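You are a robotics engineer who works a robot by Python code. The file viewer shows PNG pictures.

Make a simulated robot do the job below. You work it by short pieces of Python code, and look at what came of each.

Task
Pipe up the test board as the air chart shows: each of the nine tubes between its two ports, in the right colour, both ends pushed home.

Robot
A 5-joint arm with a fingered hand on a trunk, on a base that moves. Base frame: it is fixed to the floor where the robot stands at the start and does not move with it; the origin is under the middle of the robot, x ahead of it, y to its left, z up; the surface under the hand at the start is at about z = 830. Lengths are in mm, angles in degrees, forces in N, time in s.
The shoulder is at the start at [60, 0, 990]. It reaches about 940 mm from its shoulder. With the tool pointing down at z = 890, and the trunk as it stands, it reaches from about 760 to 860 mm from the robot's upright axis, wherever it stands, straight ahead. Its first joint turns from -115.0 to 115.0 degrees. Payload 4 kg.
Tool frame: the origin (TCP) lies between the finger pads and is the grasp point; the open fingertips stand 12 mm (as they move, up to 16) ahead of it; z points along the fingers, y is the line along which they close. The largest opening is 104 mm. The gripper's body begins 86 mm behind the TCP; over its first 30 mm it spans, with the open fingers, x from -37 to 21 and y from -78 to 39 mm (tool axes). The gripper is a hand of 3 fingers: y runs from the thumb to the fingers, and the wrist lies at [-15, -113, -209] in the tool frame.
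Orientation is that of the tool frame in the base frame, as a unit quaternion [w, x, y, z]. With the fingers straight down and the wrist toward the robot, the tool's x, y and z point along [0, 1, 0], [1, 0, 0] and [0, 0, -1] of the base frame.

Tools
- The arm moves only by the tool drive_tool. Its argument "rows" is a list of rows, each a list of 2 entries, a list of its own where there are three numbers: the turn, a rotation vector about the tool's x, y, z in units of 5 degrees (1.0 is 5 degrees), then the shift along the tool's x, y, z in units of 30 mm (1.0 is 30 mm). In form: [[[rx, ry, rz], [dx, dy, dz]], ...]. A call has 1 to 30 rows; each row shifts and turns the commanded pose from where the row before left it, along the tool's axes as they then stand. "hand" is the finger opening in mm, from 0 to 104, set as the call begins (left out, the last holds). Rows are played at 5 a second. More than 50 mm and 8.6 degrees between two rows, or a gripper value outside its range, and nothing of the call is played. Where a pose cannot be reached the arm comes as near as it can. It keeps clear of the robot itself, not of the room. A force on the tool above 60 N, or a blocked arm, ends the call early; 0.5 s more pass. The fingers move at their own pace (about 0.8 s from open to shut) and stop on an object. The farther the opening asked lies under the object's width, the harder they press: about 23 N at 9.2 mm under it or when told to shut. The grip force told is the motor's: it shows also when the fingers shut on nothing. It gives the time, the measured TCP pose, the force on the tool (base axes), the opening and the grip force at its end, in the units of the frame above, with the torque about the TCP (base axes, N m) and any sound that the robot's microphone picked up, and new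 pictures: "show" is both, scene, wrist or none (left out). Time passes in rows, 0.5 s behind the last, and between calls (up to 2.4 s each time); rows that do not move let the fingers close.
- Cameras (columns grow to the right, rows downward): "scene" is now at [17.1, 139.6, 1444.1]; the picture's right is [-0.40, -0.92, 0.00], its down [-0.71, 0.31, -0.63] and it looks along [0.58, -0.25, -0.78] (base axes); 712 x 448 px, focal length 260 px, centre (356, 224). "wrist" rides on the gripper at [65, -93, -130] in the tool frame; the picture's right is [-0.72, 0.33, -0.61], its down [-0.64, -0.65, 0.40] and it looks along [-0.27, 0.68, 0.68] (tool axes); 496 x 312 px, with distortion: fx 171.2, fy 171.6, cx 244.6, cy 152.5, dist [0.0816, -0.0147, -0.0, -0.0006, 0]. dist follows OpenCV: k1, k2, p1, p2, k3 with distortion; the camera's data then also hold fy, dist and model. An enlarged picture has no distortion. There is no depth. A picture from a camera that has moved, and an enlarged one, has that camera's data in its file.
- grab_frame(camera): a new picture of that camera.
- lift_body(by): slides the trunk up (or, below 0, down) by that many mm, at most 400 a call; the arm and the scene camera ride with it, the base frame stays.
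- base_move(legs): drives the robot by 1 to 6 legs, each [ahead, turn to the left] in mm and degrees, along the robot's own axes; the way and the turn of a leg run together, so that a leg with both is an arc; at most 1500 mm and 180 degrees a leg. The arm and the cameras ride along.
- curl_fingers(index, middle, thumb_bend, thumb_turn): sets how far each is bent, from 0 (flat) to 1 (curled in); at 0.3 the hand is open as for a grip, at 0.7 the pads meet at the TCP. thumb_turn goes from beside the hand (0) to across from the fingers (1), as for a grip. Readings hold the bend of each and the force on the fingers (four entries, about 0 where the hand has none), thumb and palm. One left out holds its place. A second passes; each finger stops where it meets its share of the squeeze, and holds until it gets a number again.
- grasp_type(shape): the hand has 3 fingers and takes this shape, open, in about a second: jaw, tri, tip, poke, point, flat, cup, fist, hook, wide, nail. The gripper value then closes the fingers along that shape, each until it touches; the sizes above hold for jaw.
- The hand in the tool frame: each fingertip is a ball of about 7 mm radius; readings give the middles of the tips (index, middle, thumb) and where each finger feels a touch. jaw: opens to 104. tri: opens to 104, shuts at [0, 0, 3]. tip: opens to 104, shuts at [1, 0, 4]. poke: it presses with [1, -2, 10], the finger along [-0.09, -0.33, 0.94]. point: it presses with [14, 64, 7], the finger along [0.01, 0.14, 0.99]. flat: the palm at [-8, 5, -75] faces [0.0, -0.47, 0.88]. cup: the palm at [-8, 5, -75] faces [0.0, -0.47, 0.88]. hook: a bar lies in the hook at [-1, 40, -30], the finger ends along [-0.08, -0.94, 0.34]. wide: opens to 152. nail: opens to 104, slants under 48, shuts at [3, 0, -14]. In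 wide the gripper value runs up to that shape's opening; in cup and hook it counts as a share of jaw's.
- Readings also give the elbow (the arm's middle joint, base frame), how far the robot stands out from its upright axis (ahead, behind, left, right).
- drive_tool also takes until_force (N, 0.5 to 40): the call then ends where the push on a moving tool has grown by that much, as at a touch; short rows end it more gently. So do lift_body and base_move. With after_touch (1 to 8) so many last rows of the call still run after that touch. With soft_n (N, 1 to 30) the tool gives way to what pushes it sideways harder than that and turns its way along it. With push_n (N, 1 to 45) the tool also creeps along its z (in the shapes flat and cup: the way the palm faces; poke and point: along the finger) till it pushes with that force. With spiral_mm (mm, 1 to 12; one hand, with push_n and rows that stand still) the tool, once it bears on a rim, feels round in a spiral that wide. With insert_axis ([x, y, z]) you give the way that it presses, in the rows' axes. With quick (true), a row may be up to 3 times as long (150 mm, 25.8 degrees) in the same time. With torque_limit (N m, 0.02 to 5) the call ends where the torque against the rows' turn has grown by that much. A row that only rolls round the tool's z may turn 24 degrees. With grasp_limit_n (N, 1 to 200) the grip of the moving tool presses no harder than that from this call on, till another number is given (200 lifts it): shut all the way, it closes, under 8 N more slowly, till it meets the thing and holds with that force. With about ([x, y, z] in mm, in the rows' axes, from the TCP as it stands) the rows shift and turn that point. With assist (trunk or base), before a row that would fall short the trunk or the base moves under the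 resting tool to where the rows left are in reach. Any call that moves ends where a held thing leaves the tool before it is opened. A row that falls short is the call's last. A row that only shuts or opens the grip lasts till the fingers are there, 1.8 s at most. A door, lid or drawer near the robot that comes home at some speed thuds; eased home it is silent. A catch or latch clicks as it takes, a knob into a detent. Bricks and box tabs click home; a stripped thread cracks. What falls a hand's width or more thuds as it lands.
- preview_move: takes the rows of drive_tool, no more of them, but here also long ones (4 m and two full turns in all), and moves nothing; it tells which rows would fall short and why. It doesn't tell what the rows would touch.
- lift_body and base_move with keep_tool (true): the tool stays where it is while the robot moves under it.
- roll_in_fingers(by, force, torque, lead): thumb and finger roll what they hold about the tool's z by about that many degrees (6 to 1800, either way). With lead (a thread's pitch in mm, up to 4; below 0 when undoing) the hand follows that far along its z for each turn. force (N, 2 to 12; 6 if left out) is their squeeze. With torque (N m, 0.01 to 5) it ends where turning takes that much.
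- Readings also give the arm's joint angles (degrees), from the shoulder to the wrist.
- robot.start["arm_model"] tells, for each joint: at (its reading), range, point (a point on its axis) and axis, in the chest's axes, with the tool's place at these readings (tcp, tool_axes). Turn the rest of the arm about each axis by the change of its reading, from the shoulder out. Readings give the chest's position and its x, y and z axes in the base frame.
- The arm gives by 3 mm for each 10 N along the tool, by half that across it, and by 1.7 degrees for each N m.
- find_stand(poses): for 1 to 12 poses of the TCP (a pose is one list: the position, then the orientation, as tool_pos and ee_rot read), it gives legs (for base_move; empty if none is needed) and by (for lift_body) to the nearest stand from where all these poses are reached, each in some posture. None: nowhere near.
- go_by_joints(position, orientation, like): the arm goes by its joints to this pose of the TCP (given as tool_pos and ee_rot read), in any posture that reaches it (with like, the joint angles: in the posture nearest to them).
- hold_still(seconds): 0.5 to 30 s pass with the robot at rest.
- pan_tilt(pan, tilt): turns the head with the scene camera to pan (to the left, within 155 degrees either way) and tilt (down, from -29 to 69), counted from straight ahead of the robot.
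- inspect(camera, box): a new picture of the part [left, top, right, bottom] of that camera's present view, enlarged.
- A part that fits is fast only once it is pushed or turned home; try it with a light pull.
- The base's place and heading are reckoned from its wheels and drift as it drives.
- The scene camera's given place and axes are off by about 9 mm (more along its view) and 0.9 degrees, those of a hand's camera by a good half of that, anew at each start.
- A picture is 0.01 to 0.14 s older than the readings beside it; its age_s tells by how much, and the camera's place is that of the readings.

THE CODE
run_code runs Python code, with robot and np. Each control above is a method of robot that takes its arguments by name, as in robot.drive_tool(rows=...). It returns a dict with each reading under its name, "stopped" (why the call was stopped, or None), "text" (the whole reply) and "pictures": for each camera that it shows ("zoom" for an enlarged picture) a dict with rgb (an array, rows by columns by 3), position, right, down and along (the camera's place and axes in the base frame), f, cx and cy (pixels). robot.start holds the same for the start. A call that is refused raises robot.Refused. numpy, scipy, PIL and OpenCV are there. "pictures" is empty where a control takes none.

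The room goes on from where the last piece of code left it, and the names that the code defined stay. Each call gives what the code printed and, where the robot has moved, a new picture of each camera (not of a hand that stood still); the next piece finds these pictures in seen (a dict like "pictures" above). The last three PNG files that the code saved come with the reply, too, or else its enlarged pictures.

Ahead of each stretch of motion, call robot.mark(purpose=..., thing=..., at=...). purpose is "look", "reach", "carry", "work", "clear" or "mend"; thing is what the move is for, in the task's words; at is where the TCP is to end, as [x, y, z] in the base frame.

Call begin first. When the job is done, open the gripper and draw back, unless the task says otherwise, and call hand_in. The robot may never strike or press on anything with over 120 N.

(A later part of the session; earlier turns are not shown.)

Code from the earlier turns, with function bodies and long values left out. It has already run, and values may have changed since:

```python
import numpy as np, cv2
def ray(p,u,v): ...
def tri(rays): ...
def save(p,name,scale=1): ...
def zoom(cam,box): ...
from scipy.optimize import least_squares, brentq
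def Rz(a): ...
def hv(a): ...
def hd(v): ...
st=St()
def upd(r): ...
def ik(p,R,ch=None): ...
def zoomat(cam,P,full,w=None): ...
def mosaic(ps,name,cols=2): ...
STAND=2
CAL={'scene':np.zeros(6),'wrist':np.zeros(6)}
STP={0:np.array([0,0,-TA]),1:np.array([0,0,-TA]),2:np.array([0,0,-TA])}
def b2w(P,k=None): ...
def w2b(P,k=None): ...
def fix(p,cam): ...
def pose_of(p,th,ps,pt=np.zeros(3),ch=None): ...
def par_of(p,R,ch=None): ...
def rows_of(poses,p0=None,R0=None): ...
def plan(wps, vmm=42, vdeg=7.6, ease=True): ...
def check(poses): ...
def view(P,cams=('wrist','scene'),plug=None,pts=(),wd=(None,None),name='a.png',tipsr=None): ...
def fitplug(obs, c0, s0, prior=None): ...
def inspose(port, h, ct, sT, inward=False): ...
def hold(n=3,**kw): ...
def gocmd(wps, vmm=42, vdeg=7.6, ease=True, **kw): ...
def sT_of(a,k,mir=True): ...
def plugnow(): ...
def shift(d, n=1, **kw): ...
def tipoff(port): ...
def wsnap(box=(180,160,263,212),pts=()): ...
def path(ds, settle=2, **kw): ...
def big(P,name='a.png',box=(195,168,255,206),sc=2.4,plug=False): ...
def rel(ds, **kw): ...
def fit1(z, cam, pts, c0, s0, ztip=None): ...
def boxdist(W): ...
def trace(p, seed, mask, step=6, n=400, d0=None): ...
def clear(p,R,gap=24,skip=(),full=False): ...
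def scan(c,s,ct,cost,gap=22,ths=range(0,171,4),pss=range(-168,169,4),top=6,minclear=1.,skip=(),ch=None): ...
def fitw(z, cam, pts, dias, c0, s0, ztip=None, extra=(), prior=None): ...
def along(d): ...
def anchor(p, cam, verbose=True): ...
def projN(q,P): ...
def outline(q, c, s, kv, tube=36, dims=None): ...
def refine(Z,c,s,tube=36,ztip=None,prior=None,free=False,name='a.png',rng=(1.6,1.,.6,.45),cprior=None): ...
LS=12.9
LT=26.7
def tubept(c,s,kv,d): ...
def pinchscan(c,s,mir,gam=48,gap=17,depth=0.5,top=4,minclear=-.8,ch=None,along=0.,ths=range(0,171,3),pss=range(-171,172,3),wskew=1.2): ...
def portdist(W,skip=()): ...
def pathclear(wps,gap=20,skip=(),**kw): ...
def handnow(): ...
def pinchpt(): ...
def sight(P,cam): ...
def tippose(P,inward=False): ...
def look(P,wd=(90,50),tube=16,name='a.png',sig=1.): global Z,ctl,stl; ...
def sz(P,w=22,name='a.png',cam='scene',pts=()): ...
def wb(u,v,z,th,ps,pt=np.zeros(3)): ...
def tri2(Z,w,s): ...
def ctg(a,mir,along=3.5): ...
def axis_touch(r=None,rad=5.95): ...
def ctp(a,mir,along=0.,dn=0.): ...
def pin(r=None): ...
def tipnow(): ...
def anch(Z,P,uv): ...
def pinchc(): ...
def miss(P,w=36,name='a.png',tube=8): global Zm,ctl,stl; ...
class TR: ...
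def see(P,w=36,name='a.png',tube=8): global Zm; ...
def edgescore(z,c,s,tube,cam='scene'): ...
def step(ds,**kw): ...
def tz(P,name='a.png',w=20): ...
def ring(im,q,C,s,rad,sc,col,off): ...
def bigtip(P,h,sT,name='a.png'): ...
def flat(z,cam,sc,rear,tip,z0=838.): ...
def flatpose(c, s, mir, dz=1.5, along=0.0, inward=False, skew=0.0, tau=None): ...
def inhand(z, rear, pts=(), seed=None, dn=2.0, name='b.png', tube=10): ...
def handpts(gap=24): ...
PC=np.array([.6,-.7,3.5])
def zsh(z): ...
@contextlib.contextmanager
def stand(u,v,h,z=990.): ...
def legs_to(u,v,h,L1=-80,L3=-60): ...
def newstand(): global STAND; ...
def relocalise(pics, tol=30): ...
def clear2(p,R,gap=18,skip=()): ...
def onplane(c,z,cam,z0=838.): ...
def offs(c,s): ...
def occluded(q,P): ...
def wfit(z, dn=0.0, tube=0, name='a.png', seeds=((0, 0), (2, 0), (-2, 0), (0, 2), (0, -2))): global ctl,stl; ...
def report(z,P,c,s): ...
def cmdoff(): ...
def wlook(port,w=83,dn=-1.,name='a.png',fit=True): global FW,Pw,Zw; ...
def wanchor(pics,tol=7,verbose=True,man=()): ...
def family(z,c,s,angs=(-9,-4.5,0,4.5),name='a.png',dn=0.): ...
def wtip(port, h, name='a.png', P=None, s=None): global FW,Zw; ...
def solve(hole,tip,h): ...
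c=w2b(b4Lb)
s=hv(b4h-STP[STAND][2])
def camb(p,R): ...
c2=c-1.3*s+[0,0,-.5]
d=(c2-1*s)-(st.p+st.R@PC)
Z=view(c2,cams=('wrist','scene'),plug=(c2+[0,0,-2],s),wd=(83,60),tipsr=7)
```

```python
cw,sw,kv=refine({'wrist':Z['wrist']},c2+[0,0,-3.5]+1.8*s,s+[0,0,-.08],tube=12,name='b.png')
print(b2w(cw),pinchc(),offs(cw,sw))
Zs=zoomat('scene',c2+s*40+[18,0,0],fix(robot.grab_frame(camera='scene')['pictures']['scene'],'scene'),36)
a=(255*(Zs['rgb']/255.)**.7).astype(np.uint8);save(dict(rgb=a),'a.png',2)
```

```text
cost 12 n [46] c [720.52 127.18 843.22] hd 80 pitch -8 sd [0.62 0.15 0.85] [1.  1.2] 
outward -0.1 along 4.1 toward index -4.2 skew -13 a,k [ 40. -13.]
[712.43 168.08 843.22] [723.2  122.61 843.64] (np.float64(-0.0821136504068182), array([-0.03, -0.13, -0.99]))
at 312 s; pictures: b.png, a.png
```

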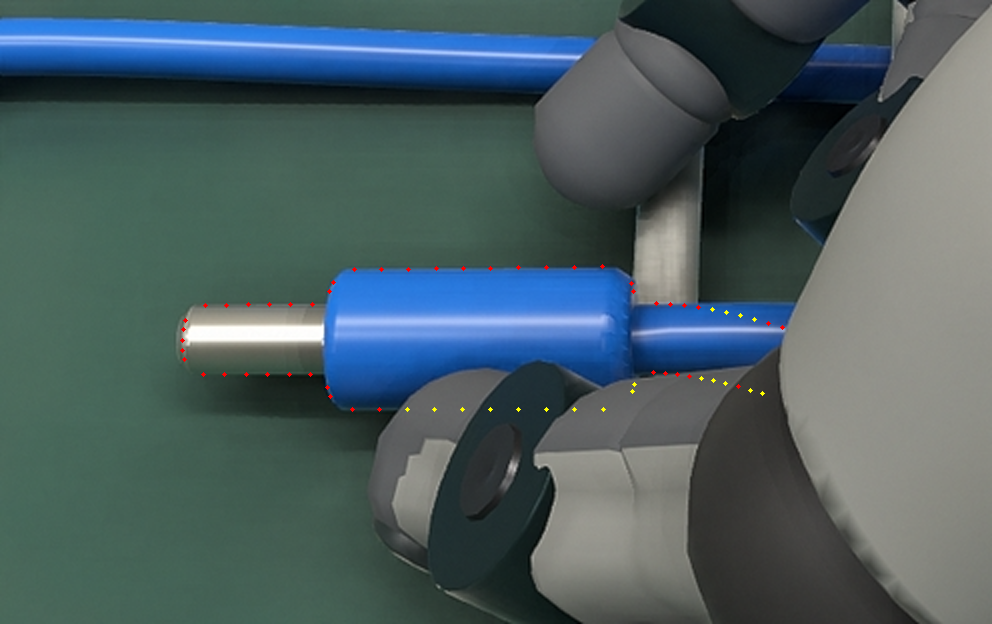

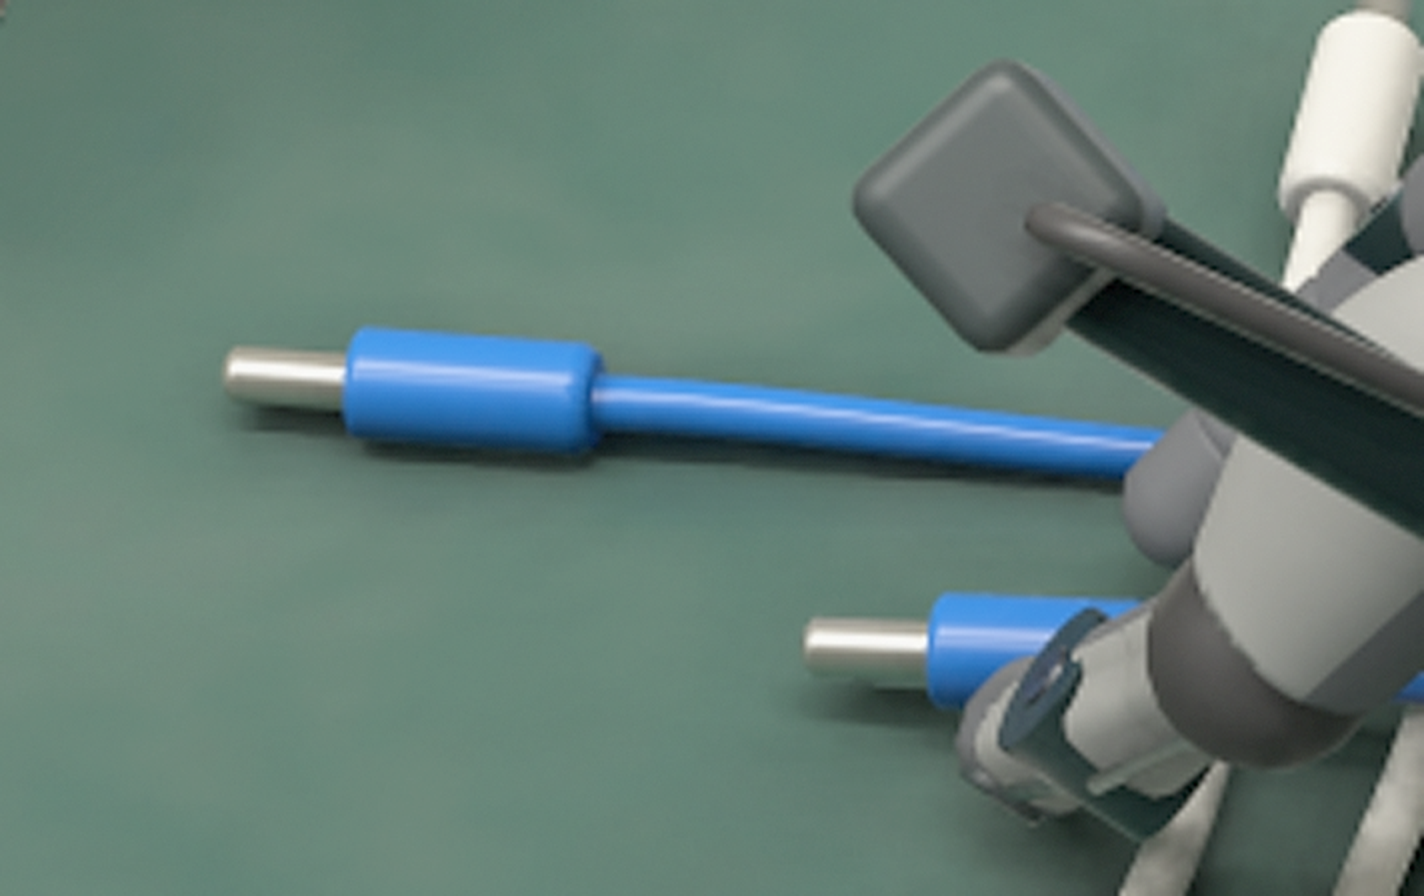

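```python
d=(cw-2*sw+[0,0,-.9])-(st.p+st.R@PC);print(d)
r=rel([d*.6,d*.4])
r=hold(1,hand=0,grasp_limit_n=11)
pin()
Z=view(c2,cams=('wrist',),plug=(cw,sw),wd=(83,),tipsr=7)
```

```text
[-2.55  1.76 -1.34]
t 313 None pos [720.9 120.5 844.9] F [-0.3, -0.1, 0.9] None fing [0.1, 0.1, 0.0, 0.0, 0.0, 0.0] []
t 314 None gap 9.5 grip 10.8 [8.9, 0.0, 0.0, 0.0, 8.9, 0.1] [[2.0, 9.5, 4.4], [-7.9, -3.4, -49.4], [0.7, -12.5, 2.2]] [[1.4, 4.3, 2.9], None, [-0.3, -8.1, 2.6]] [-0.01, 0.0, 0.46]
t 314.4 F 8.9 8.9 tips [2.  9.5 4.4] [  0.7 -12.5   2.2] dist 22.1 axis pt [-0.36 -1.86  2.24] bias [-1.82  0.09 -1.03]
at 314 s; pictures: scene, wrist, a.png
```

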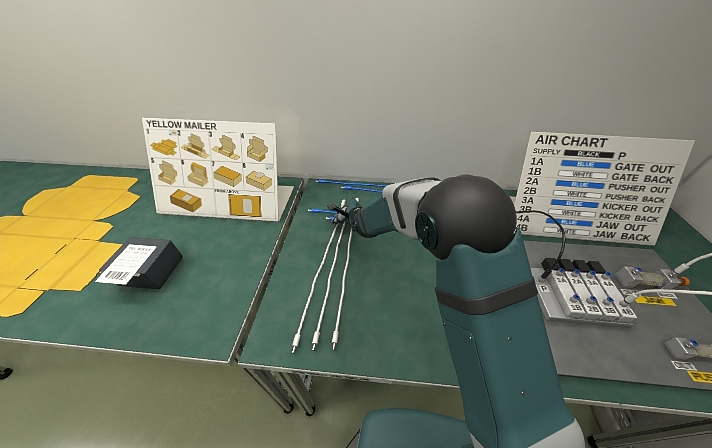

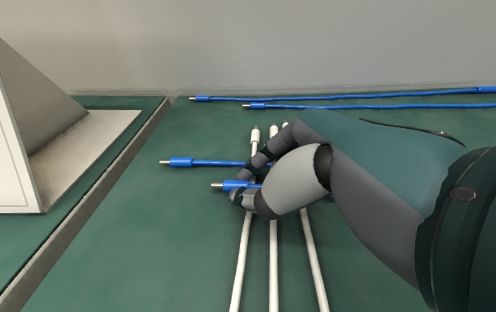

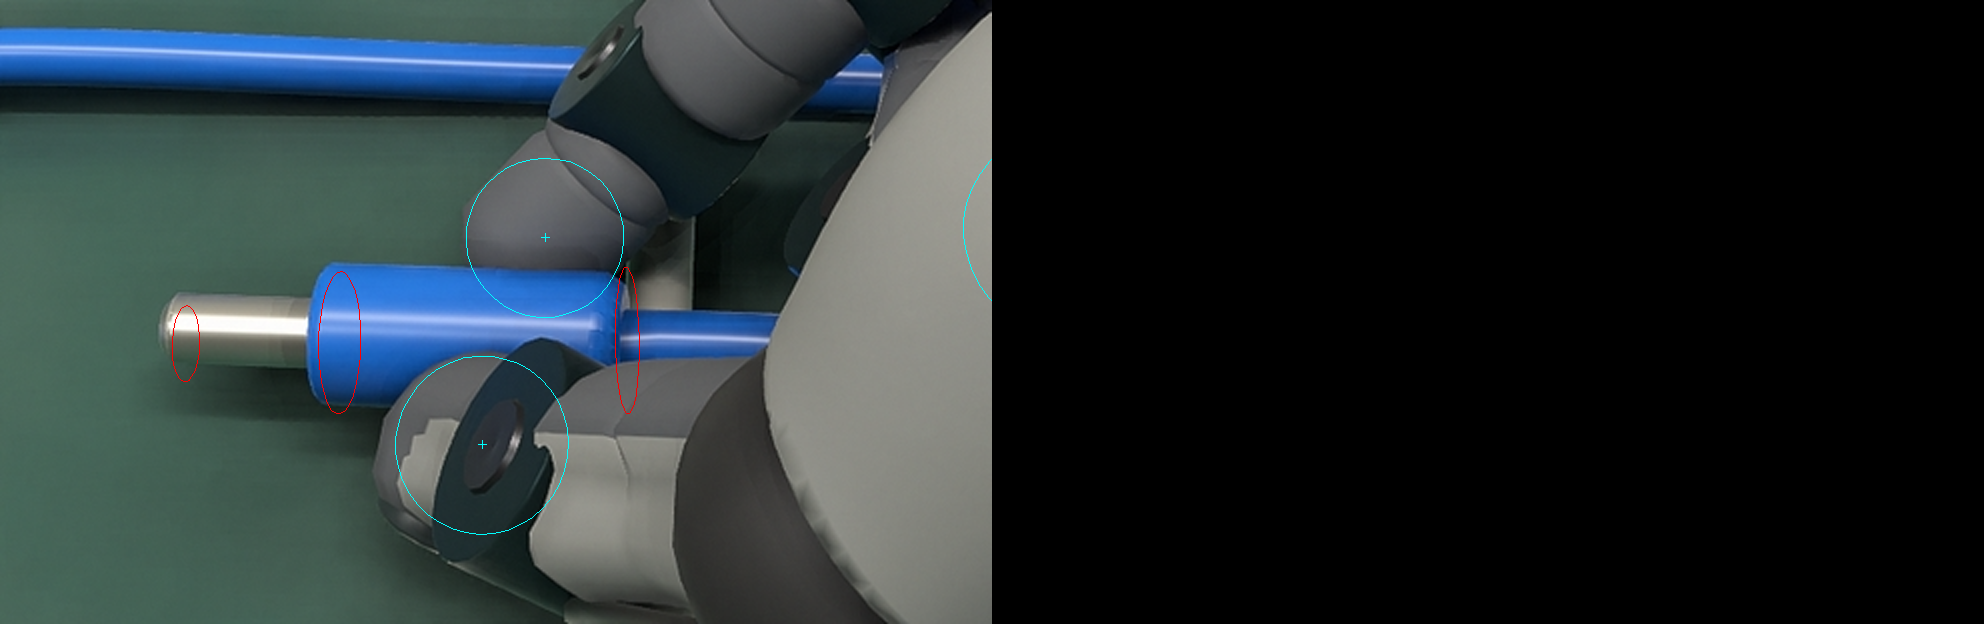

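```python
ctl=st.R.T@(cw-st.p);stl=st.R.T@sw
c_,s_=wfit(Z['wrist'],name='a.png')
print(ctl,stl)
pI,RI=inspose('JO',30,ctl,stl);print(par_of(pI,RI),ik(pI,RI),b2w(pI))
b=b2w(st.p)
W=[wb(b[0]-4,b[1]+4,875,36,54),wb(650,175,1000,42,38),wb(550,70,1140,44,5),wb(500,-130,1180,42,-25)]
P=pathclear(W,14)
for p,R in P[::3]: s_=R@stl;print(b2w(p).round(),'plug hd %.0f pitch %.0f'%(hd(s_)+STP[STAND][2],np.degrees(np.arcsin(s_[2]))))
```

```text
cost 4 n [34] c [721.13 128.18 842.83] hd 78 pitch -6 sd [0.4  0.14 0.52] [0.9 1. ] 
outward -0.0 along 3.8 toward index -0.8 skew -4 a,k [ 41. -11.]
[ 3.79 -2.7   6.03] [ 0.65 -0.19  0.74]
(np.float64(28.550897158227656), np.float64(-47.32615961902262)) (array([ 36.71,  20.51,   0.  , 107.47,   0.  ,  -9.43, -47.32]), np.float64(0.006326099598162761), True) [ 552.62 -623.68  962.57]
n 16 all ok False qmin [-37. -24.   0.  99.   0. -11. -25.] qmax [-12.  36.   0. 112.   0.  44.  55.]
[23.7, 61.6, 97.4, 131.9, 165.7, 197.7, 227.1, 253.7, 277.1, 294.9, 308.0, 318.3, 318.9, 306.3, 297.3, 293.5]
[711. 165. 867.] plug hd 85 pitch -8
[664. 175. 976.] plug hd 96 pitch -19
[ 603.  145. 1074.] plug hd 108 pitch -32
[ 547.   64. 1143.] plug hd 118 pitch -47
[ 512.  -47. 1173.] plug hd 123 pitch -60
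[ 500. -130. 1180.] plug hd 124 pitch -67
at 314 s; pictures: a.png
```

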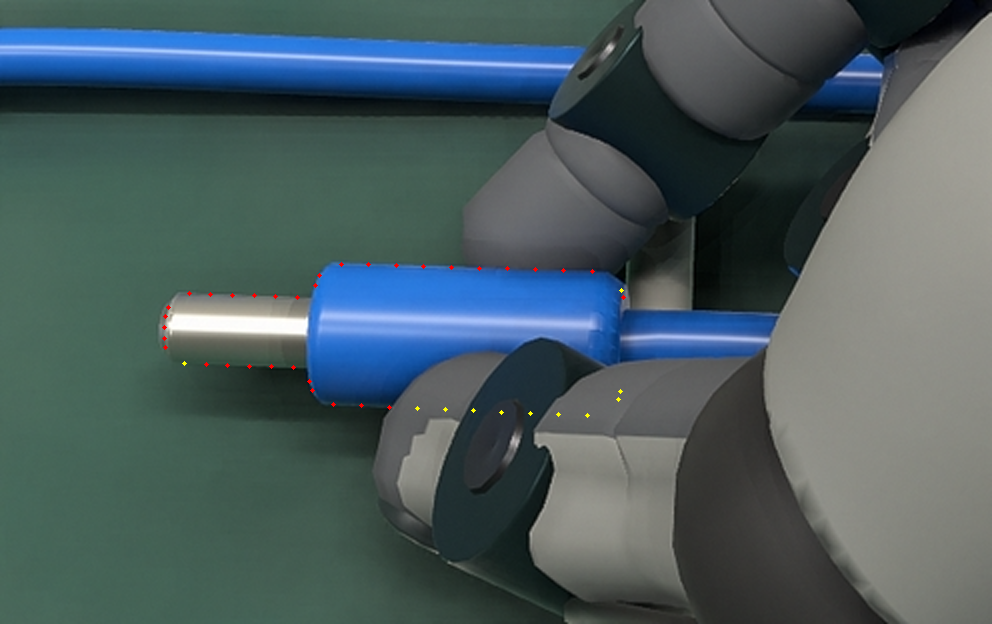

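```python
W=[wb(b[0]-4,b[1]+4,875,36,54),wb(660,175,1000,42,38),wb(580,70,1130,42,5),wb(555,-130,1160,38,-22)]
P=pathclear(W,14)
robot.mark(purpose='carry',thing='blue tube, first plug to JAW OUT',at=(pI-[0,0,43]).round(1).tolist())
r=gocmd(W,vmm=36);pin()
Zs=zoom('scene',[330,80,650,281]);save(Zs,'a.png',2)
```

```text
n 15 all ok True qmin [-36. -18.   0.  97.   0. -11. -22.] qmax [-11.  36.   0. 112.   0.  35.  55.]
[24.2, 63.3, 101.1, 137.9, 173.4, 205.8, 234.8, 260.3, 280.1, 291.8, 300.5, 306.6, 289.2, 276.3, 270.8]
t 317 stop None pos [ 603.5   88.4 1099.6] err [ 66.66 243.89 -60.4 ] rot err 29.3 F [0.3, -0.2, -0.2] gap 8.2 grip 10.9
t 316.8 F 9.4 9.5 tips [2.  9.5 4.4] [  0.5 -12.8   2.6] dist 22.4 axis pt [ 1.74 -1.59  3.66] bias [ 0.48 -0.08  0.13]
at 317 s; pictures: scene, wrist, a.png
```

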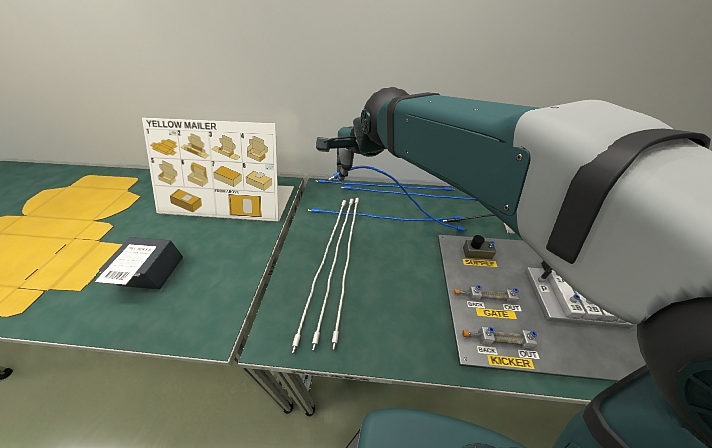

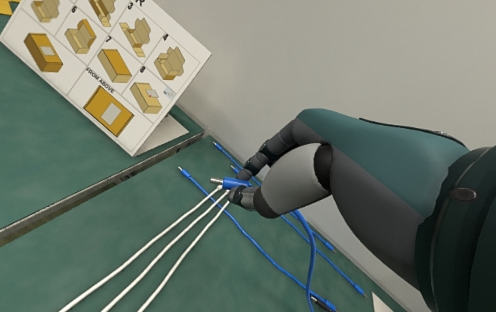

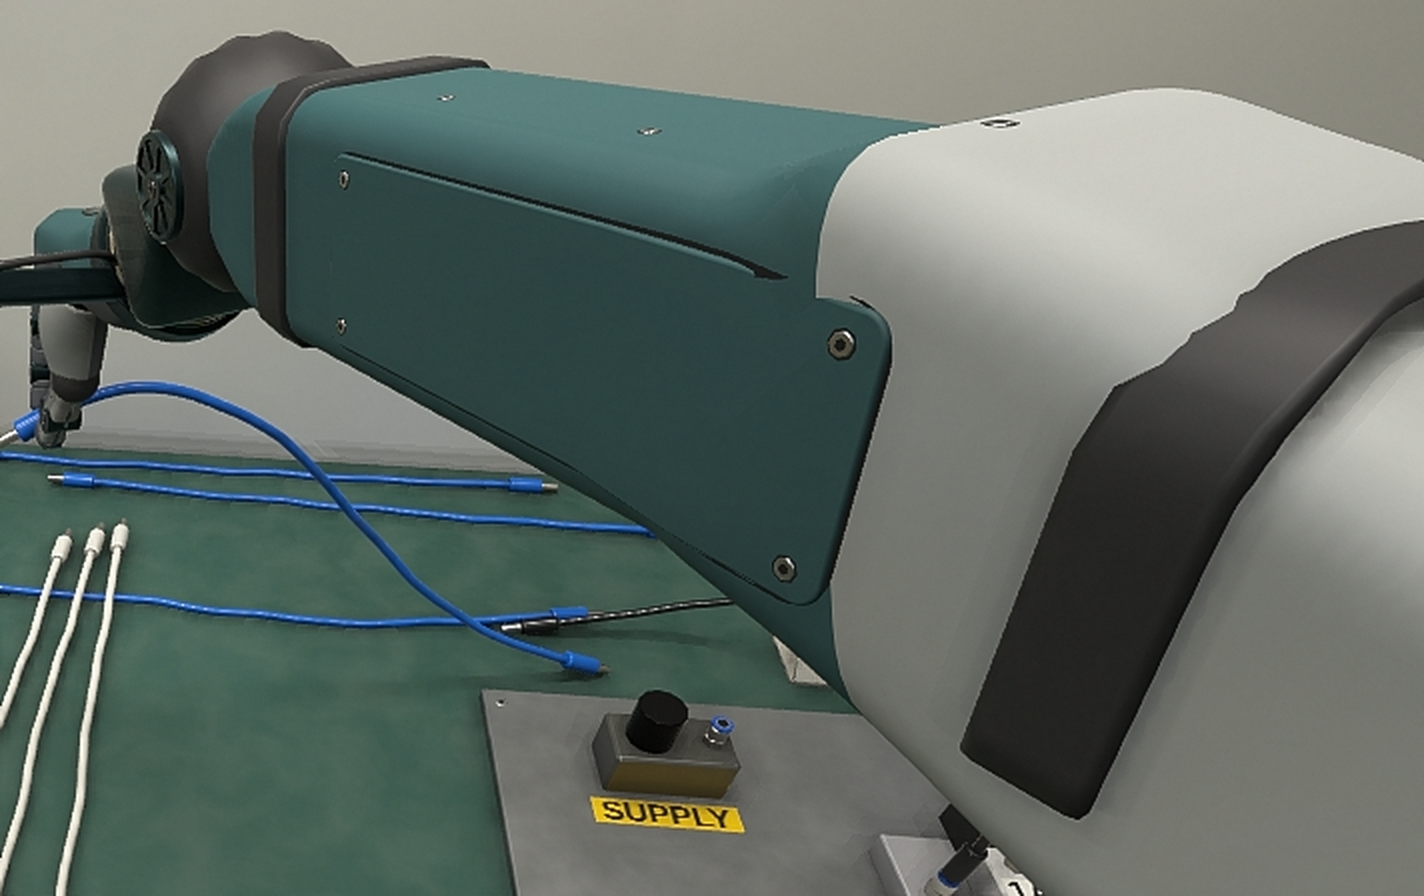

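```python
print(r['text']);print(ik(st.p,st.R),par_of(st.p,st.R))
```

```text
clock: 316.8
tool_pos: [603.5, 88.4, 1099.6]
ee_rot: [-0.024, 0.64, 0.756, 0.134]
wrist_force: [0.3, -0.2, -0.2]
ft_torque: [-0.04, 0.01, 0.01]
finger_gap: 8.2
grip_force: 10.9
shape: tip
bend: [0.69, 1.0, 0.66, 1.0]
finger forces: [9.4, 0.0, 0.0, 0.0, 9.5, 0.0]
fingertips: [[2.0, 9.5, 4.4], [-7.6, -2.4, -59.7], [0.5, -12.8, 2.6]]
touch: [[1.8, 4.4, 3.1], -, [1.2, -7.5, 4.1]]
joint angles: [-34.8, 3.4, 0.0, 100.3, 0.0, 28.2, 16.3]
elbow: [138.6, -121.4, 1325.3]
out of reach, approached as far as the arm can: row 10 (row 10: the arm can't take that pose from this posture; short by 22.0 mm and 4.0 degrees)
joints allow a turn about the tool's z of: [0.0, 0.0]
trunk travel left (down, up): [-503.0, 487.0]
robot x, y, heading: [25.4, -128.0, -13.3]
stands out: [552.0, 286.0, 361.0, 326.0]
chest position: [28.1, -127.8, 989.8]
chest axes: [[0.9733, -0.2296, -0.0002], [0.2296, 0.9733, -0.0004], [0.0003, 0.0003, 1.0]]
head pan, tilt: [13.9, 45.0]
(array([-34.79,   3.15,   0.  , 100.59,   0.  ,  27.97,  16.19]), np.float64(-0.013908468387798727), True) (np.float64(41.727022511518214), np.float64(16.190804723197893))
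at 317 s; pictures: none, as the robot has not moved
```

```python
def prev(W,vmm=42,vdeg=7.6):
    pm,Rm=st.p,st.R
    if st.cmd is not None: st.p,st.R=st.cmd
    P=plan(W,vmm,vdeg);rows=rows_of(P);st.p,st.R=pm,Rm
    t=robot.preview_move(rows=rows[:30])['text'];print(len(rows),t[:300]);return P
st.cmd=None
W=[wb(595,20,1110,36,0),wb(580,-140,1135,30,-22),wb(560,-330,1125,28,-40)]
P=prev(W,36);check(P)
for p,R in P[::2]: s_=R@stl;print(b2w(p).round(),'plug hd %.0f pitch %.0f'%(hd(s_)+STP[STAND][2],np.degrees(np.arcsin(s_[2]))),ik(p,R)[0].round())
```

```text
15 would fall short: row 11 (row 11: joint 2 at its end (1 is at the shoulder); short by 32.0 mm and 4.0 degrees; another posture of the arm reaches the last pose; with assist the robot looks for a place from which the rows are in reach)
fingertips at the last pose, as now bent (base frame): [[533.0, -
n 15 all ok False qmin [-33. -18.   0. 103.   0.  13. -40.] qmax [ 11.   1.   0. 122.   0.  26.  13.]
[ 599.  101. 1101.] plug hd 109 pitch -40 [-33.   1.   0. 103.   0.  26.  13.]
[ 596.   35. 1108.] plug hd 106 pitch -48 [-28.  -5.   0. 110.   0.  22.   2.]
[ 591.  -31. 1119.] plug hd 101 pitch -56 [-21. -11.   0. 115.   0.  20.  -8.]
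[ 585.  -96. 1131.] plug hd 94 pitch -63 [-15. -15.   0. 118.   0.  18. -17.]
[ 578. -162. 1135.] plug hd 87 pitch -70 [ -8. -18.   0. 120.   0.  17. -24.]
[ 571. -228. 1134.] plug hd 79 pitch -76 [ -0. -18.   0. 121.   0.  16. -31.]
[ 564. -294. 1130.] plug hd 69 pitch -81 [  7. -17.   0. 121.   0.  14. -37.]
[ 560. -330. 1125.] plug hd 64 pitch -84 [ 11. -16.   0. 121.   0.  13. -40.]
at 318 s; pictures: scene, wrist
```

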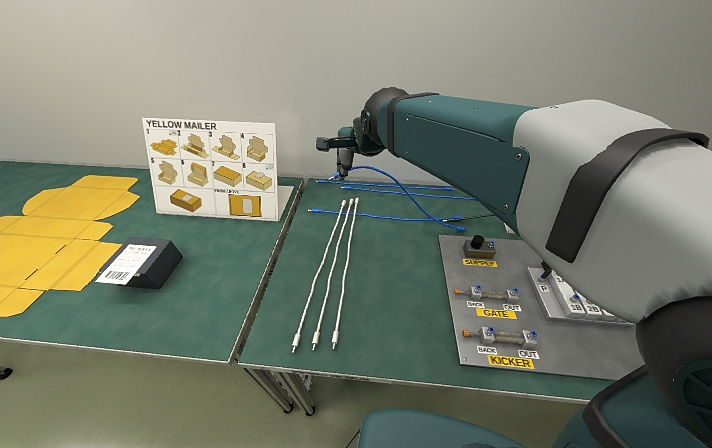

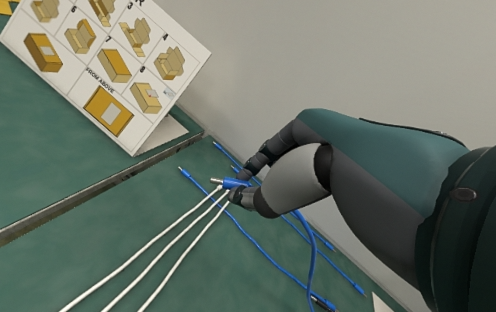

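```python
def way(u,v,z,h,pitch,sT=None):
    # pose with the plug at board heading h and this pitch
    sT=stl if sT is None else sT;P=w2b(np.array([u,v,z],float));s_=hv(h-STP[STAND][2])*np.cos(np.radians(pitch));s_[2]=np.sin(np.radians(pitch));best=None
    for x0 in ((30,-40),(40,20),(90,60),(120,120),(20,-90)):
        so=least_squares(lambda x:pose_of(P,x[0],x[1])[1]@sT-s_,x0)
        if so.cost<1e-3 and ik(*pose_of(P,*so.x))[2]: return np.r_[P,so.x]
        if best is None or so.cost<best.cost: best=so
    print('way: miss %.2f'%best.cost,best.x);return np.r_[P,best.x]
sv=(st.cp.copy(),st.p.copy())
st.cp=st.cp+[0,0,200];st.p=st.p+[0,0,200];st.cmd=None
W=[way(520,-120,1295,55,-55),way(420,-380,1270,5,-62),way(385,-500,1160,-12,-66),way(420,-545,1090,-15,-70),way(520,-605,1055,-15,-80)]
for w in W: print(w.round(),ik(*pose_of(w[:3],w[3],w[4])))
P=pathclear(W,14)
st.cp,st.p=sv
```

```text
way: miss 0.00 [125.1  100.64]
way: miss 0.00 [128.82 110.69]
[ 503. -142. 1295.  125.  101.] (array([ -8.75,  24.91,   0.  ,  68.17,   0.  , 122.  , 100.62]), np.float64(0.011753557548827055), False)
[ 380. -392. 1270.  129.  111.] (array([ 31.38,  20.89,   0.  ,  78.89,   0.  , 119.05, 110.67]), np.float64(0.012848122066987747), False)
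[ 334. -509. 1160.  132.  115.] (array([ 46.08,  36.58,   0.  ,  73.39,   0.  , 111.99, 114.55]), np.float64(0.015116797779350408), True)
[ 365. -557. 1090.   13.  -34.] (array([ 42.  ,  16.75,   0.  , 145.33,   0.  , -59.48, -34.37]), np.float64(0.00578873737780991), True)
[ 459. -625. 1055.   20.  -41.] (array([ 37.99,  29.95,   0.  , 121.9 ,   0.  , -41.76, -41.45]), np.float64(0.008982225163247794), True)
n 59 all ok False qmin [-35.   1.   0.  57.   0. -59. -41.] qmax [ 49.  37.   0. 146.   0. 122. 114.]
[452.9, 454.8, 454.6, 453.1, 451.8, 450.6, 449.6, 448.7, 448.0, 447.5, 446.7, 446.2, 433.0, 418.0, 401.8, 385.9, 370.7, 356.7, 344.9, 336.5, 310.9, 292.7, 285.7, 289.7, 296.7, 299.5, 292.0, 283.0, 251.3, 221.6, 212.0, 205.8, 201.1, 197.4, 194.5, 192.0, 190.0, 188.5, 187.3, 186.4, 185.7, 185.2, 184.9, 184.7, 184.6, 184.4, 184.1, 181.1, 178.1, 174.9, 171.7, 168.1, 164.2, 159.1, 151.4, 136.2, 129.7, 132.5, 135.4]
at 318 s; pictures: none, as the robot has not moved
```

```python
def way(u,v,z,h,pitch,sT=None,x0=(25,-30)):
    sT=stl if sT is None else sT;P=w2b(np.array([u,v,z],float));s_=hv(h-STP[STAND][2])*np.cos(np.radians(pitch));s_[2]=np.sin(np.radians(pitch))
    so=least_squares(lambda x:pose_of(P,x[0],x[1])[1]@sT-s_,x0)
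    if so.cost>1e-3: print('way: miss %.2f'%so.cost,so.x)
    return np.r_[P,so.x]
sv=(st.cp.copy(),st.p.copy());dd=hv(st.base[2])*-130+[0,0,150]
st.cp=st.cp+dd;st.p=st.p+dd;st.cmd=None;print(b2w(st.p))
def Wcarry(): return [way(480,-100,1260,65,-55),way(440,-360,1250,15,-62),way(385,-490,1170,-10,-64),way(400,-530,1095,-16,-68),way(500,-600,1060,-16,-78)]
W=Wcarry()
for w in W: print(w.round(),ik(*pose_of(w[:3],w[3],w[4])))
P=pathclear(W,14)
pI,RI=inspose('JO',30,ctl,stl);print(par_of(pI,RI),ik(pI,RI),camb(pI,RI),hd(RI[:,2])+STP[STAND][2])
st.cp,st.p=sv
```

```text
[ 470.69  137.28 1249.6 ]
[ 465. -119. 1260.   15.  -12.] (array([-11.63, -14.44,   0.  , 130.11,   0.  , -10.59, -12.32]), np.float64(0.02170673394879549), True)
[ 402. -374. 1250.    8.  -27.] (array([ 17.17, -11.89,   0.  , 134.34,   0.  , -24.44, -27.11]), np.float64(0.020919864851684306), True)
[ 335. -499. 1170.    6.  -33.] (array([ 31.94,   1.95,   0.  , 137.16,   0.  , -42.67, -32.84]), np.float64(0.012068869504221551), True)
[ 346. -540. 1095.    9.  -37.] (array([ 33.77,  17.05,   0.  , 131.92,   0.  , -49.96, -36.58]), np.float64(0.007547497694797146), True)
[ 440. -619. 1060.   18.  -42.] (array([ 32.3 ,  33.34,   0.  , 104.21,   0.  , -29.83, -41.7 ]), np.float64(0.010633652912660998), True)
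n 23 all ok True qmin [-33. -15.   0. 104.   0. -50. -42.] qmax [ 34.  33.   0. 138.   0.  23.  13.]
[402.5, 403.6, 404.6, 405.5, 392.3, 377.1, 365.6, 352.8, 329.5, 311.1, 298.5, 292.2, 292.4, 299.3, 289.5, 262.6, 231.0, 193.2, 158.1, 135.0, 125.3, 128.6, 133.1]
(np.float64(28.550897158227656), np.float64(-47.32615961902263)) (array([ 30.81,  50.14,   0.  ,  84.54,   0.  , -16.12, -47.31]), np.float64(0.010778947549905937), True) [ 448.79 -478.14 1001.25] -80.0373162422348
at 318 s; pictures: none, as the robot has not moved
```

```python
robot.mark(purpose='carry',thing='blue tube, first plug to JAW OUT',at=(pI-[0,0,43]).round(1).tolist())
r=upd(robot.lift_body(by=150));print(r['stopped'],r['clock'],st.p);pin()
r=upd(robot.base_move(legs=[[-130,0]]));print(r['stopped'],r['clock'],st.base);newstand();pin()
Z1=zoom('scene',[420,200,540,275]);Z2=zoom('scene',[420,250,540,325])
relocalise([(Z1,'scene'),(Z2,'scene')])
```

```text
None 320.3 [ 603.    87.5 1248.9]
t 320.3 F 8.9 8.9 tips [0.5 9.  4. ] [  1.5 -11.6   2.7] dist 20.7 axis pt [ 1.14 -1.05  3.49] bias [ 0.18 -0.    0.08]
None 321.8 [-93.6 -97.6 -13.3]
t 321.8 F 9.0 9.1 tips [0.5 9.  4. ] [  1.6 -12.2   1.5] dist 21.4 axis pt [ 1.97 -0.77  3.36] bias [ 1.03 -0.04  0.42]
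[('2A', np.float64(0.0)), ('1A', np.float64(0.0)), ('SUP', np.float64(0.1)), ('KO', np.float64(0.0)), ('KB', np.float64(0.0)), ('1B', np.float64(0.0)), ('GO', np.float64(0.0)), ('GB', np.float64(0.0)), ('2A', np.float64(0.0)), ('1A', np.float64(0.0))] [  3.86 -22.65   5.16] base at [ -80.6  -128.27    0.  ] hd -8.1
at 322 s; pictures: scene, wrist, 725_zoom.png, 726_zoom.png
```

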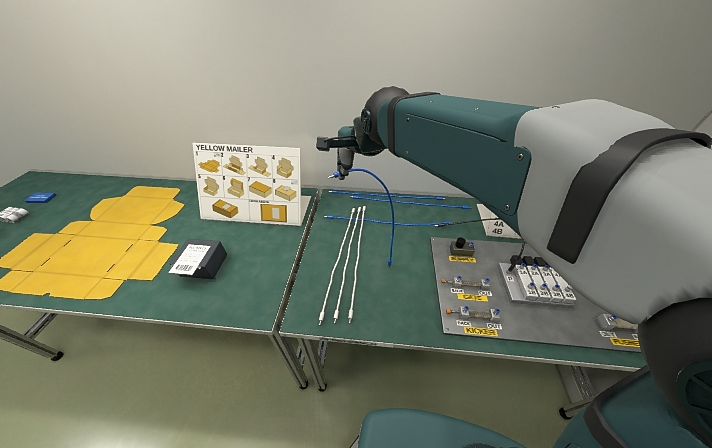

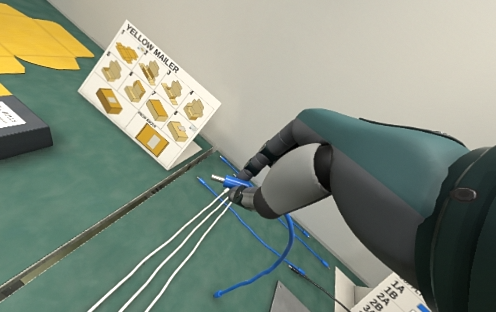

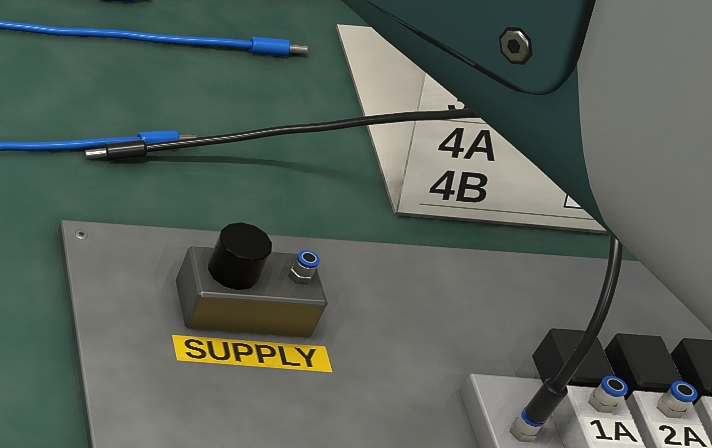

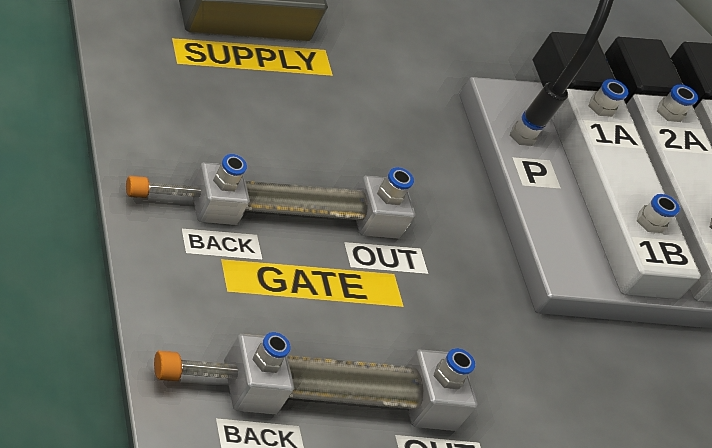

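```python
T_=tri([ray(fix(seen['scene'],'scene'),390,266),ray(fix(seen['wrist'],'wrist'),216,296)]);print(b2w(T_[0]),T_[1],b2w(st.p))
FW=seen['wrist'];Zw=zoomat('wrist',plugnow()[0],fix(FW,'wrist'),83)
stl=sT_of(50,-8);ctl=PC+3.8*stl
c_,s_=wfit(Zw,name='a.png')
W=Wcarry();P=prev(W[:3]);check(P)
```

```text
[530.21 -10.47 832.75] [0.8434324880896064, 0.8434324880896737] [ 470.33  137.72 1250.9 ]
cost 9 n [15] c [ 477.76  121.32 1247.15] hd 94 pitch -34 sd [0.52 0.15 0.52] [3.1 2.3] 
outward -0.3 along 2.3 toward index 0.3 skew 1 a,k [43. -1.]
18 every row is in reach
fingertips at the last pose, as now bent (base frame): [[347.0, -504.0, 1170.0], [319.0, -460.0, 1209.0], [328.0, -500.0, 1163.0]]
n 18 all ok True qmin [-33. -15.   0. 103.   0. -32. -41.] qmax [ 31.   1.   0. 134.   0.  25.  12.]
at 325 s; pictures: scene, wrist, a.png
```

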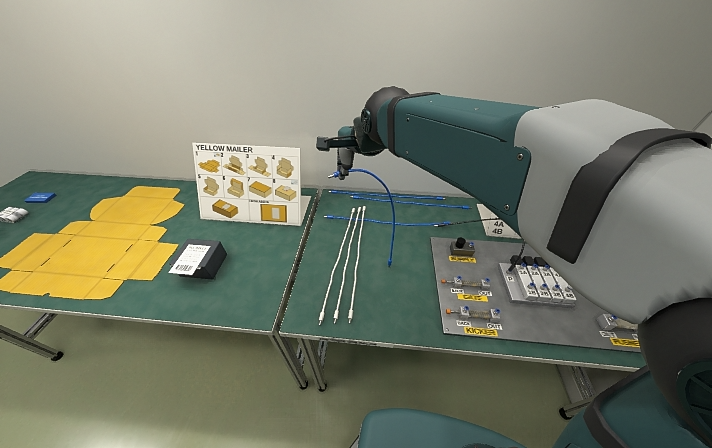

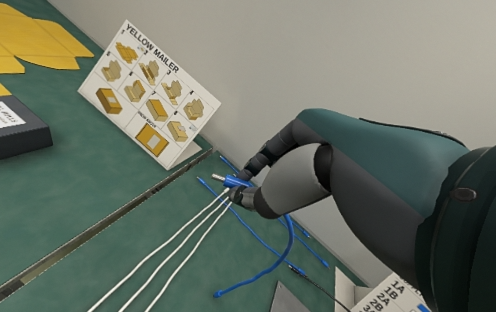

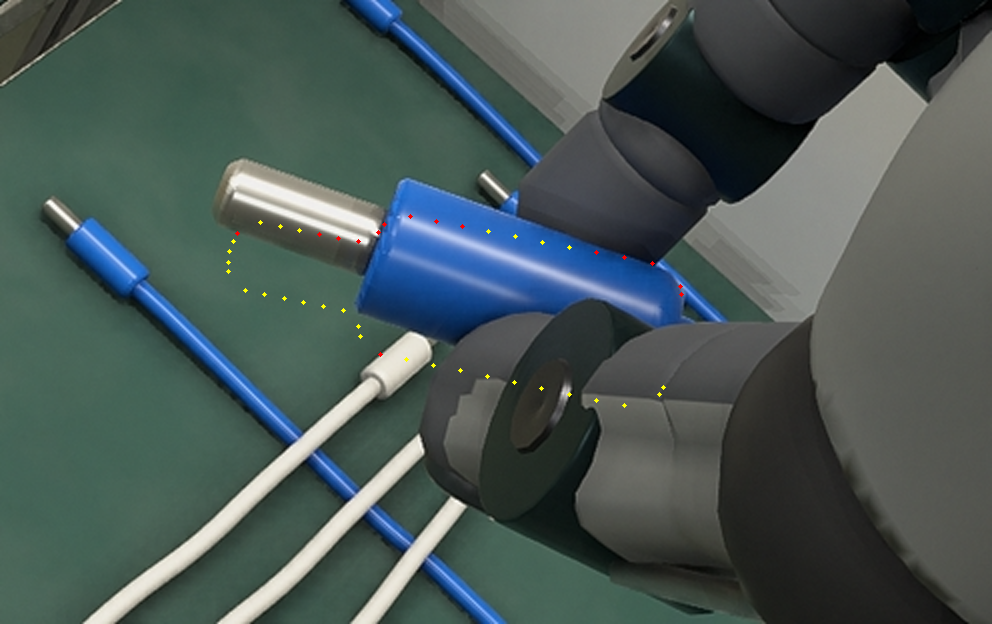

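```python
def fit2(z,tip,rear=None,sc=2,name='a.png',a0=55,front=None):
    # plug in the pinch from picked points of the hand camera's picture
    global ctl,stl
    pc=pinchc();obs=[(z,'wrist',LT-.5,tip[0]/sc,tip[1]/sc,.3)]
    if rear: obs.append((z,'wrist',-LS,rear[0]/sc,rear[1]/sc,.8))
    if front: obs.append((z,'wrist',LS,front[0]/sc,front[1]/sc,.4))
    s0=st.R@sT_of(a0,-3);c1,s1=fitplug(obs,pc+2.5*s0,s0,pc)
    ctl=st.R.T@(c1-st.p);stl=st.R.T@s1
    return wfit(z,name=name,seeds=((0,0),(.7,0),(-.7,0)))
c_,s_=fit2(Zw,(226,190),(665,330),front=(382,243))
```

```text
fit cost 2.1
cost 4 n [37] c [ 478.28  122.11 1248.2 ] hd 98 pitch -18 sd [0.53 0.08 0.57] [1.4 1.2] 
outward -0.8 along 2.6 toward index 1.0 skew -2 a,k [60. -3.]
at 325 s; pictures: a.png
```

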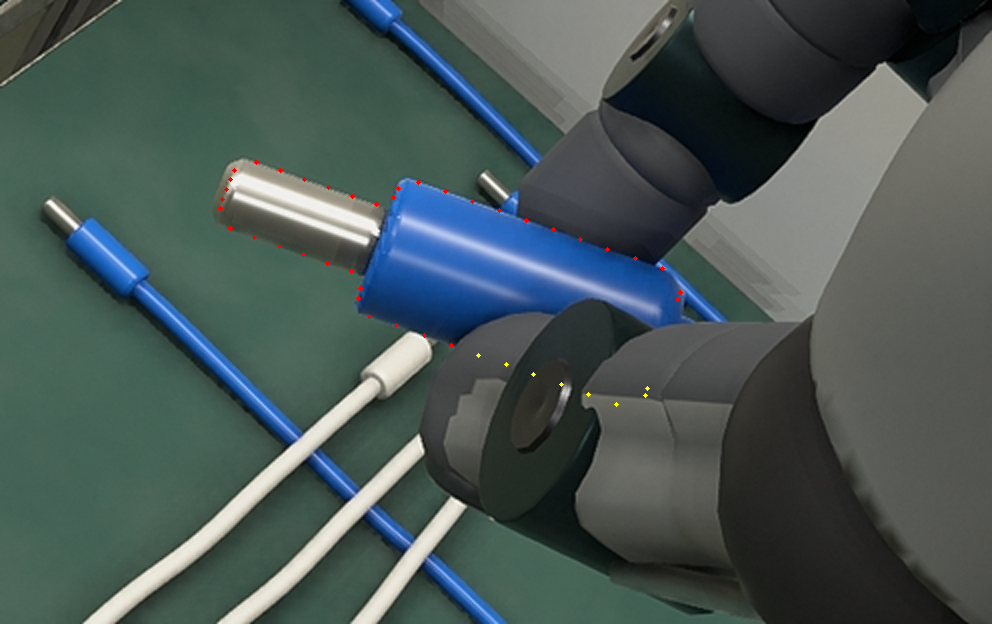

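```python
W=[way(490,-90,1272,40,-55),way(445,-350,1268,5,-63),way(385,-490,1200,-12,-65),way(392,-525,1110,-18,-68),way(490,-595,1075,-18,-77)]
for w in W: print(w.round(),ik(*pose_of(w[:3],w[3],w[4])),camb(*pose_of(w[:3],w[3],w[4])).round())
P=pathclear(W,14)
```

```text
[ 478. -111. 1272.   -7.  -49.] (array([-15.38,  -8.74,   0.  , 139.54,   0.  , -48.1 , -48.83]), np.float64(0.007295787001784598), True) [ 323.  -64. 1201.]
[ 410. -366. 1268.   -2.  -56.] (array([ 13.84, -10.74,   0.  , 138.31,   0.  , -39.47, -55.55]), np.float64(-0.0002283703965345322), True) [ 305. -250. 1208.]
[ 338. -500. 1200.   -0.  -57.] (array([ 30.3 ,   1.24,   0.  , 138.43,   0.  , -49.91, -56.68]), np.float64(-0.0025230089213876044), True) [ 277. -354. 1144.]
[ 341. -535. 1110.    2.  -59.] (array([ 32.49,  18.19,   0.  , 135.46,   0.  , -61.85, -59.45]), np.float64(0.0010579520008150887), True) [ 286. -386. 1058.]
[ 433. -614. 1075.   10.  -63.] (array([ 31.45,  32.72,   0.  , 109.98,   0.  , -42.72, -63.25]), np.float64(-0.0010427168804116318), True) [ 374. -457. 1046.]
n 29 all ok True qmin [-35. -12.   0. 102.   0. -62. -63.] qmax [ 33.  33.   0. 140.   0.  25.  13.]
[403.5, 404.2, 405.1, 406.3, 407.8, 409.6, 411.8, 400.8, 383.6, 368.1, 352.6, 333.4, 320.4, 312.0, 306.8, 304.4, 304.3, 299.9, 301.0, 297.9, 284.8, 267.8, 241.6, 207.9, 180.1, 155.2, 143.0, 143.0, 139.9]
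at 325 s; pictures: none, as the robot has not moved
```

```python
r=gocmd(W,hand=0,grasp_limit_n=17);pin();print([l for l in r['text'].split('\n') if 'reach' in l or 'heard' in l])
FW=robot.grab_frame(camera='wrist')['pictures']['wrist'];Zw=zoomat('wrist',plugnow()[0],fix(FW,'wrist'),83);save(Zw,'a.png',2)
```

```text
t 331 stop None pos [ 432.7 -613.1 1073. ] err [-0.04  0.62 -2.  ] rot err 0.2 F [0.3, 0.3, -0.6] gap 5.8 grip 17.0
t 331.2 F 16.2 16.3 tips [2.7 9.  3.6] [ -1.4 -10.6   1.8] dist 20.1 axis pt [ 1.38 -0.58  4.07] bias [ 0.75 -0.06  1.64]
[]
at 331 s; pictures: scene, wrist, a.png
```

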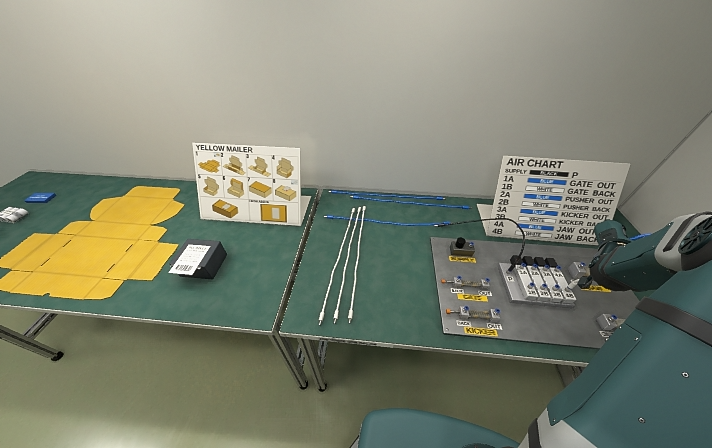

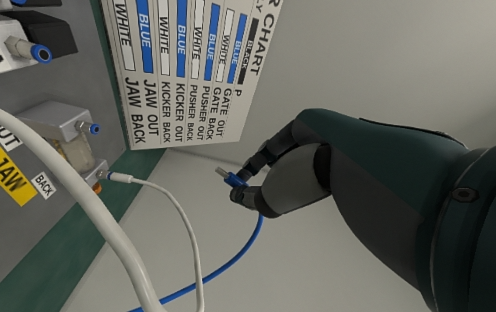

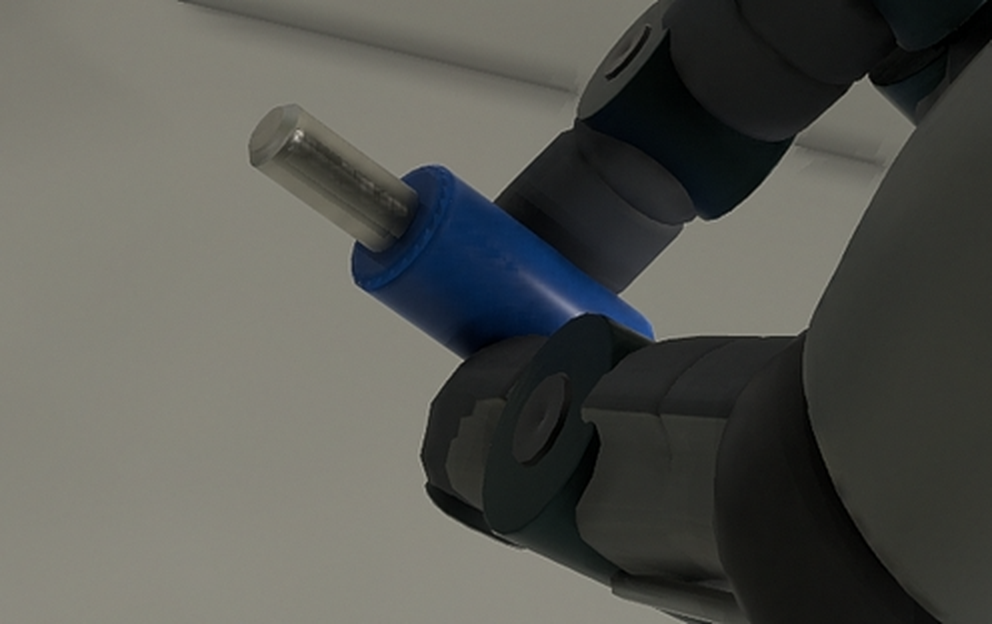

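```python
c_,s_=fit2(Zw,(277,135),None,front=(402,228),a0=85)
th,ps=par_of(st.p,st.R);print(th,ps,'plug hd %.0f pitch %.0f'%(hd(s_)+STP[STAND][2],np.degrees(np.arcsin(s_[2]))),b2w(c_))
Zb=zoom('wrist',[0,130,290,312]);Zs=zoom('scene',[540,200,712,308]);mosaic([cv2.resize(Zb['rgb'],None,fx=2,fy=2),cv2.resize(Zs['rgb'],None,fx=1.39,fy=1.39)],'b.png')
q=fix(FW,'wrist')
for uv in [(262,218),(250,245),(225,268),(190,288),(130,311)]:
    o,d=ray(q,*uv);print(uv,b2w(o).round(),(Rz(STP[STAND][2])@d).round(2))
```

```text
fit cost 0.3
cost 4 n [33] c [ 434.49 -613.51 1068.23] hd 78 pitch -61 sd [0.45 0.6  0.16] [1.7 1.1] 
outward -0.1 along 3.6 toward index 2.0 skew 5 a,k [93. -6.]
9.861430119501279 -63.07740933015635 plug hd 84 pitch -61 [ 491.72 -594.63 1068.23]
(262, 218) [ 380. -460. 1045.] [ 0.49 -0.82  0.3 ]
(250, 245) [ 380. -460. 1045.] [ 0.37 -0.89  0.26]
(225, 268) [ 380. -460. 1045.] [ 0.28 -0.95  0.15]
(190, 288) [ 380. -460. 1045.] [ 0.2  -0.98  0.02]
(130, 311) [ 380. -460. 1045.] [ 0.12 -0.98 -0.18]
at 331 s; pictures: a.png, b.png
```

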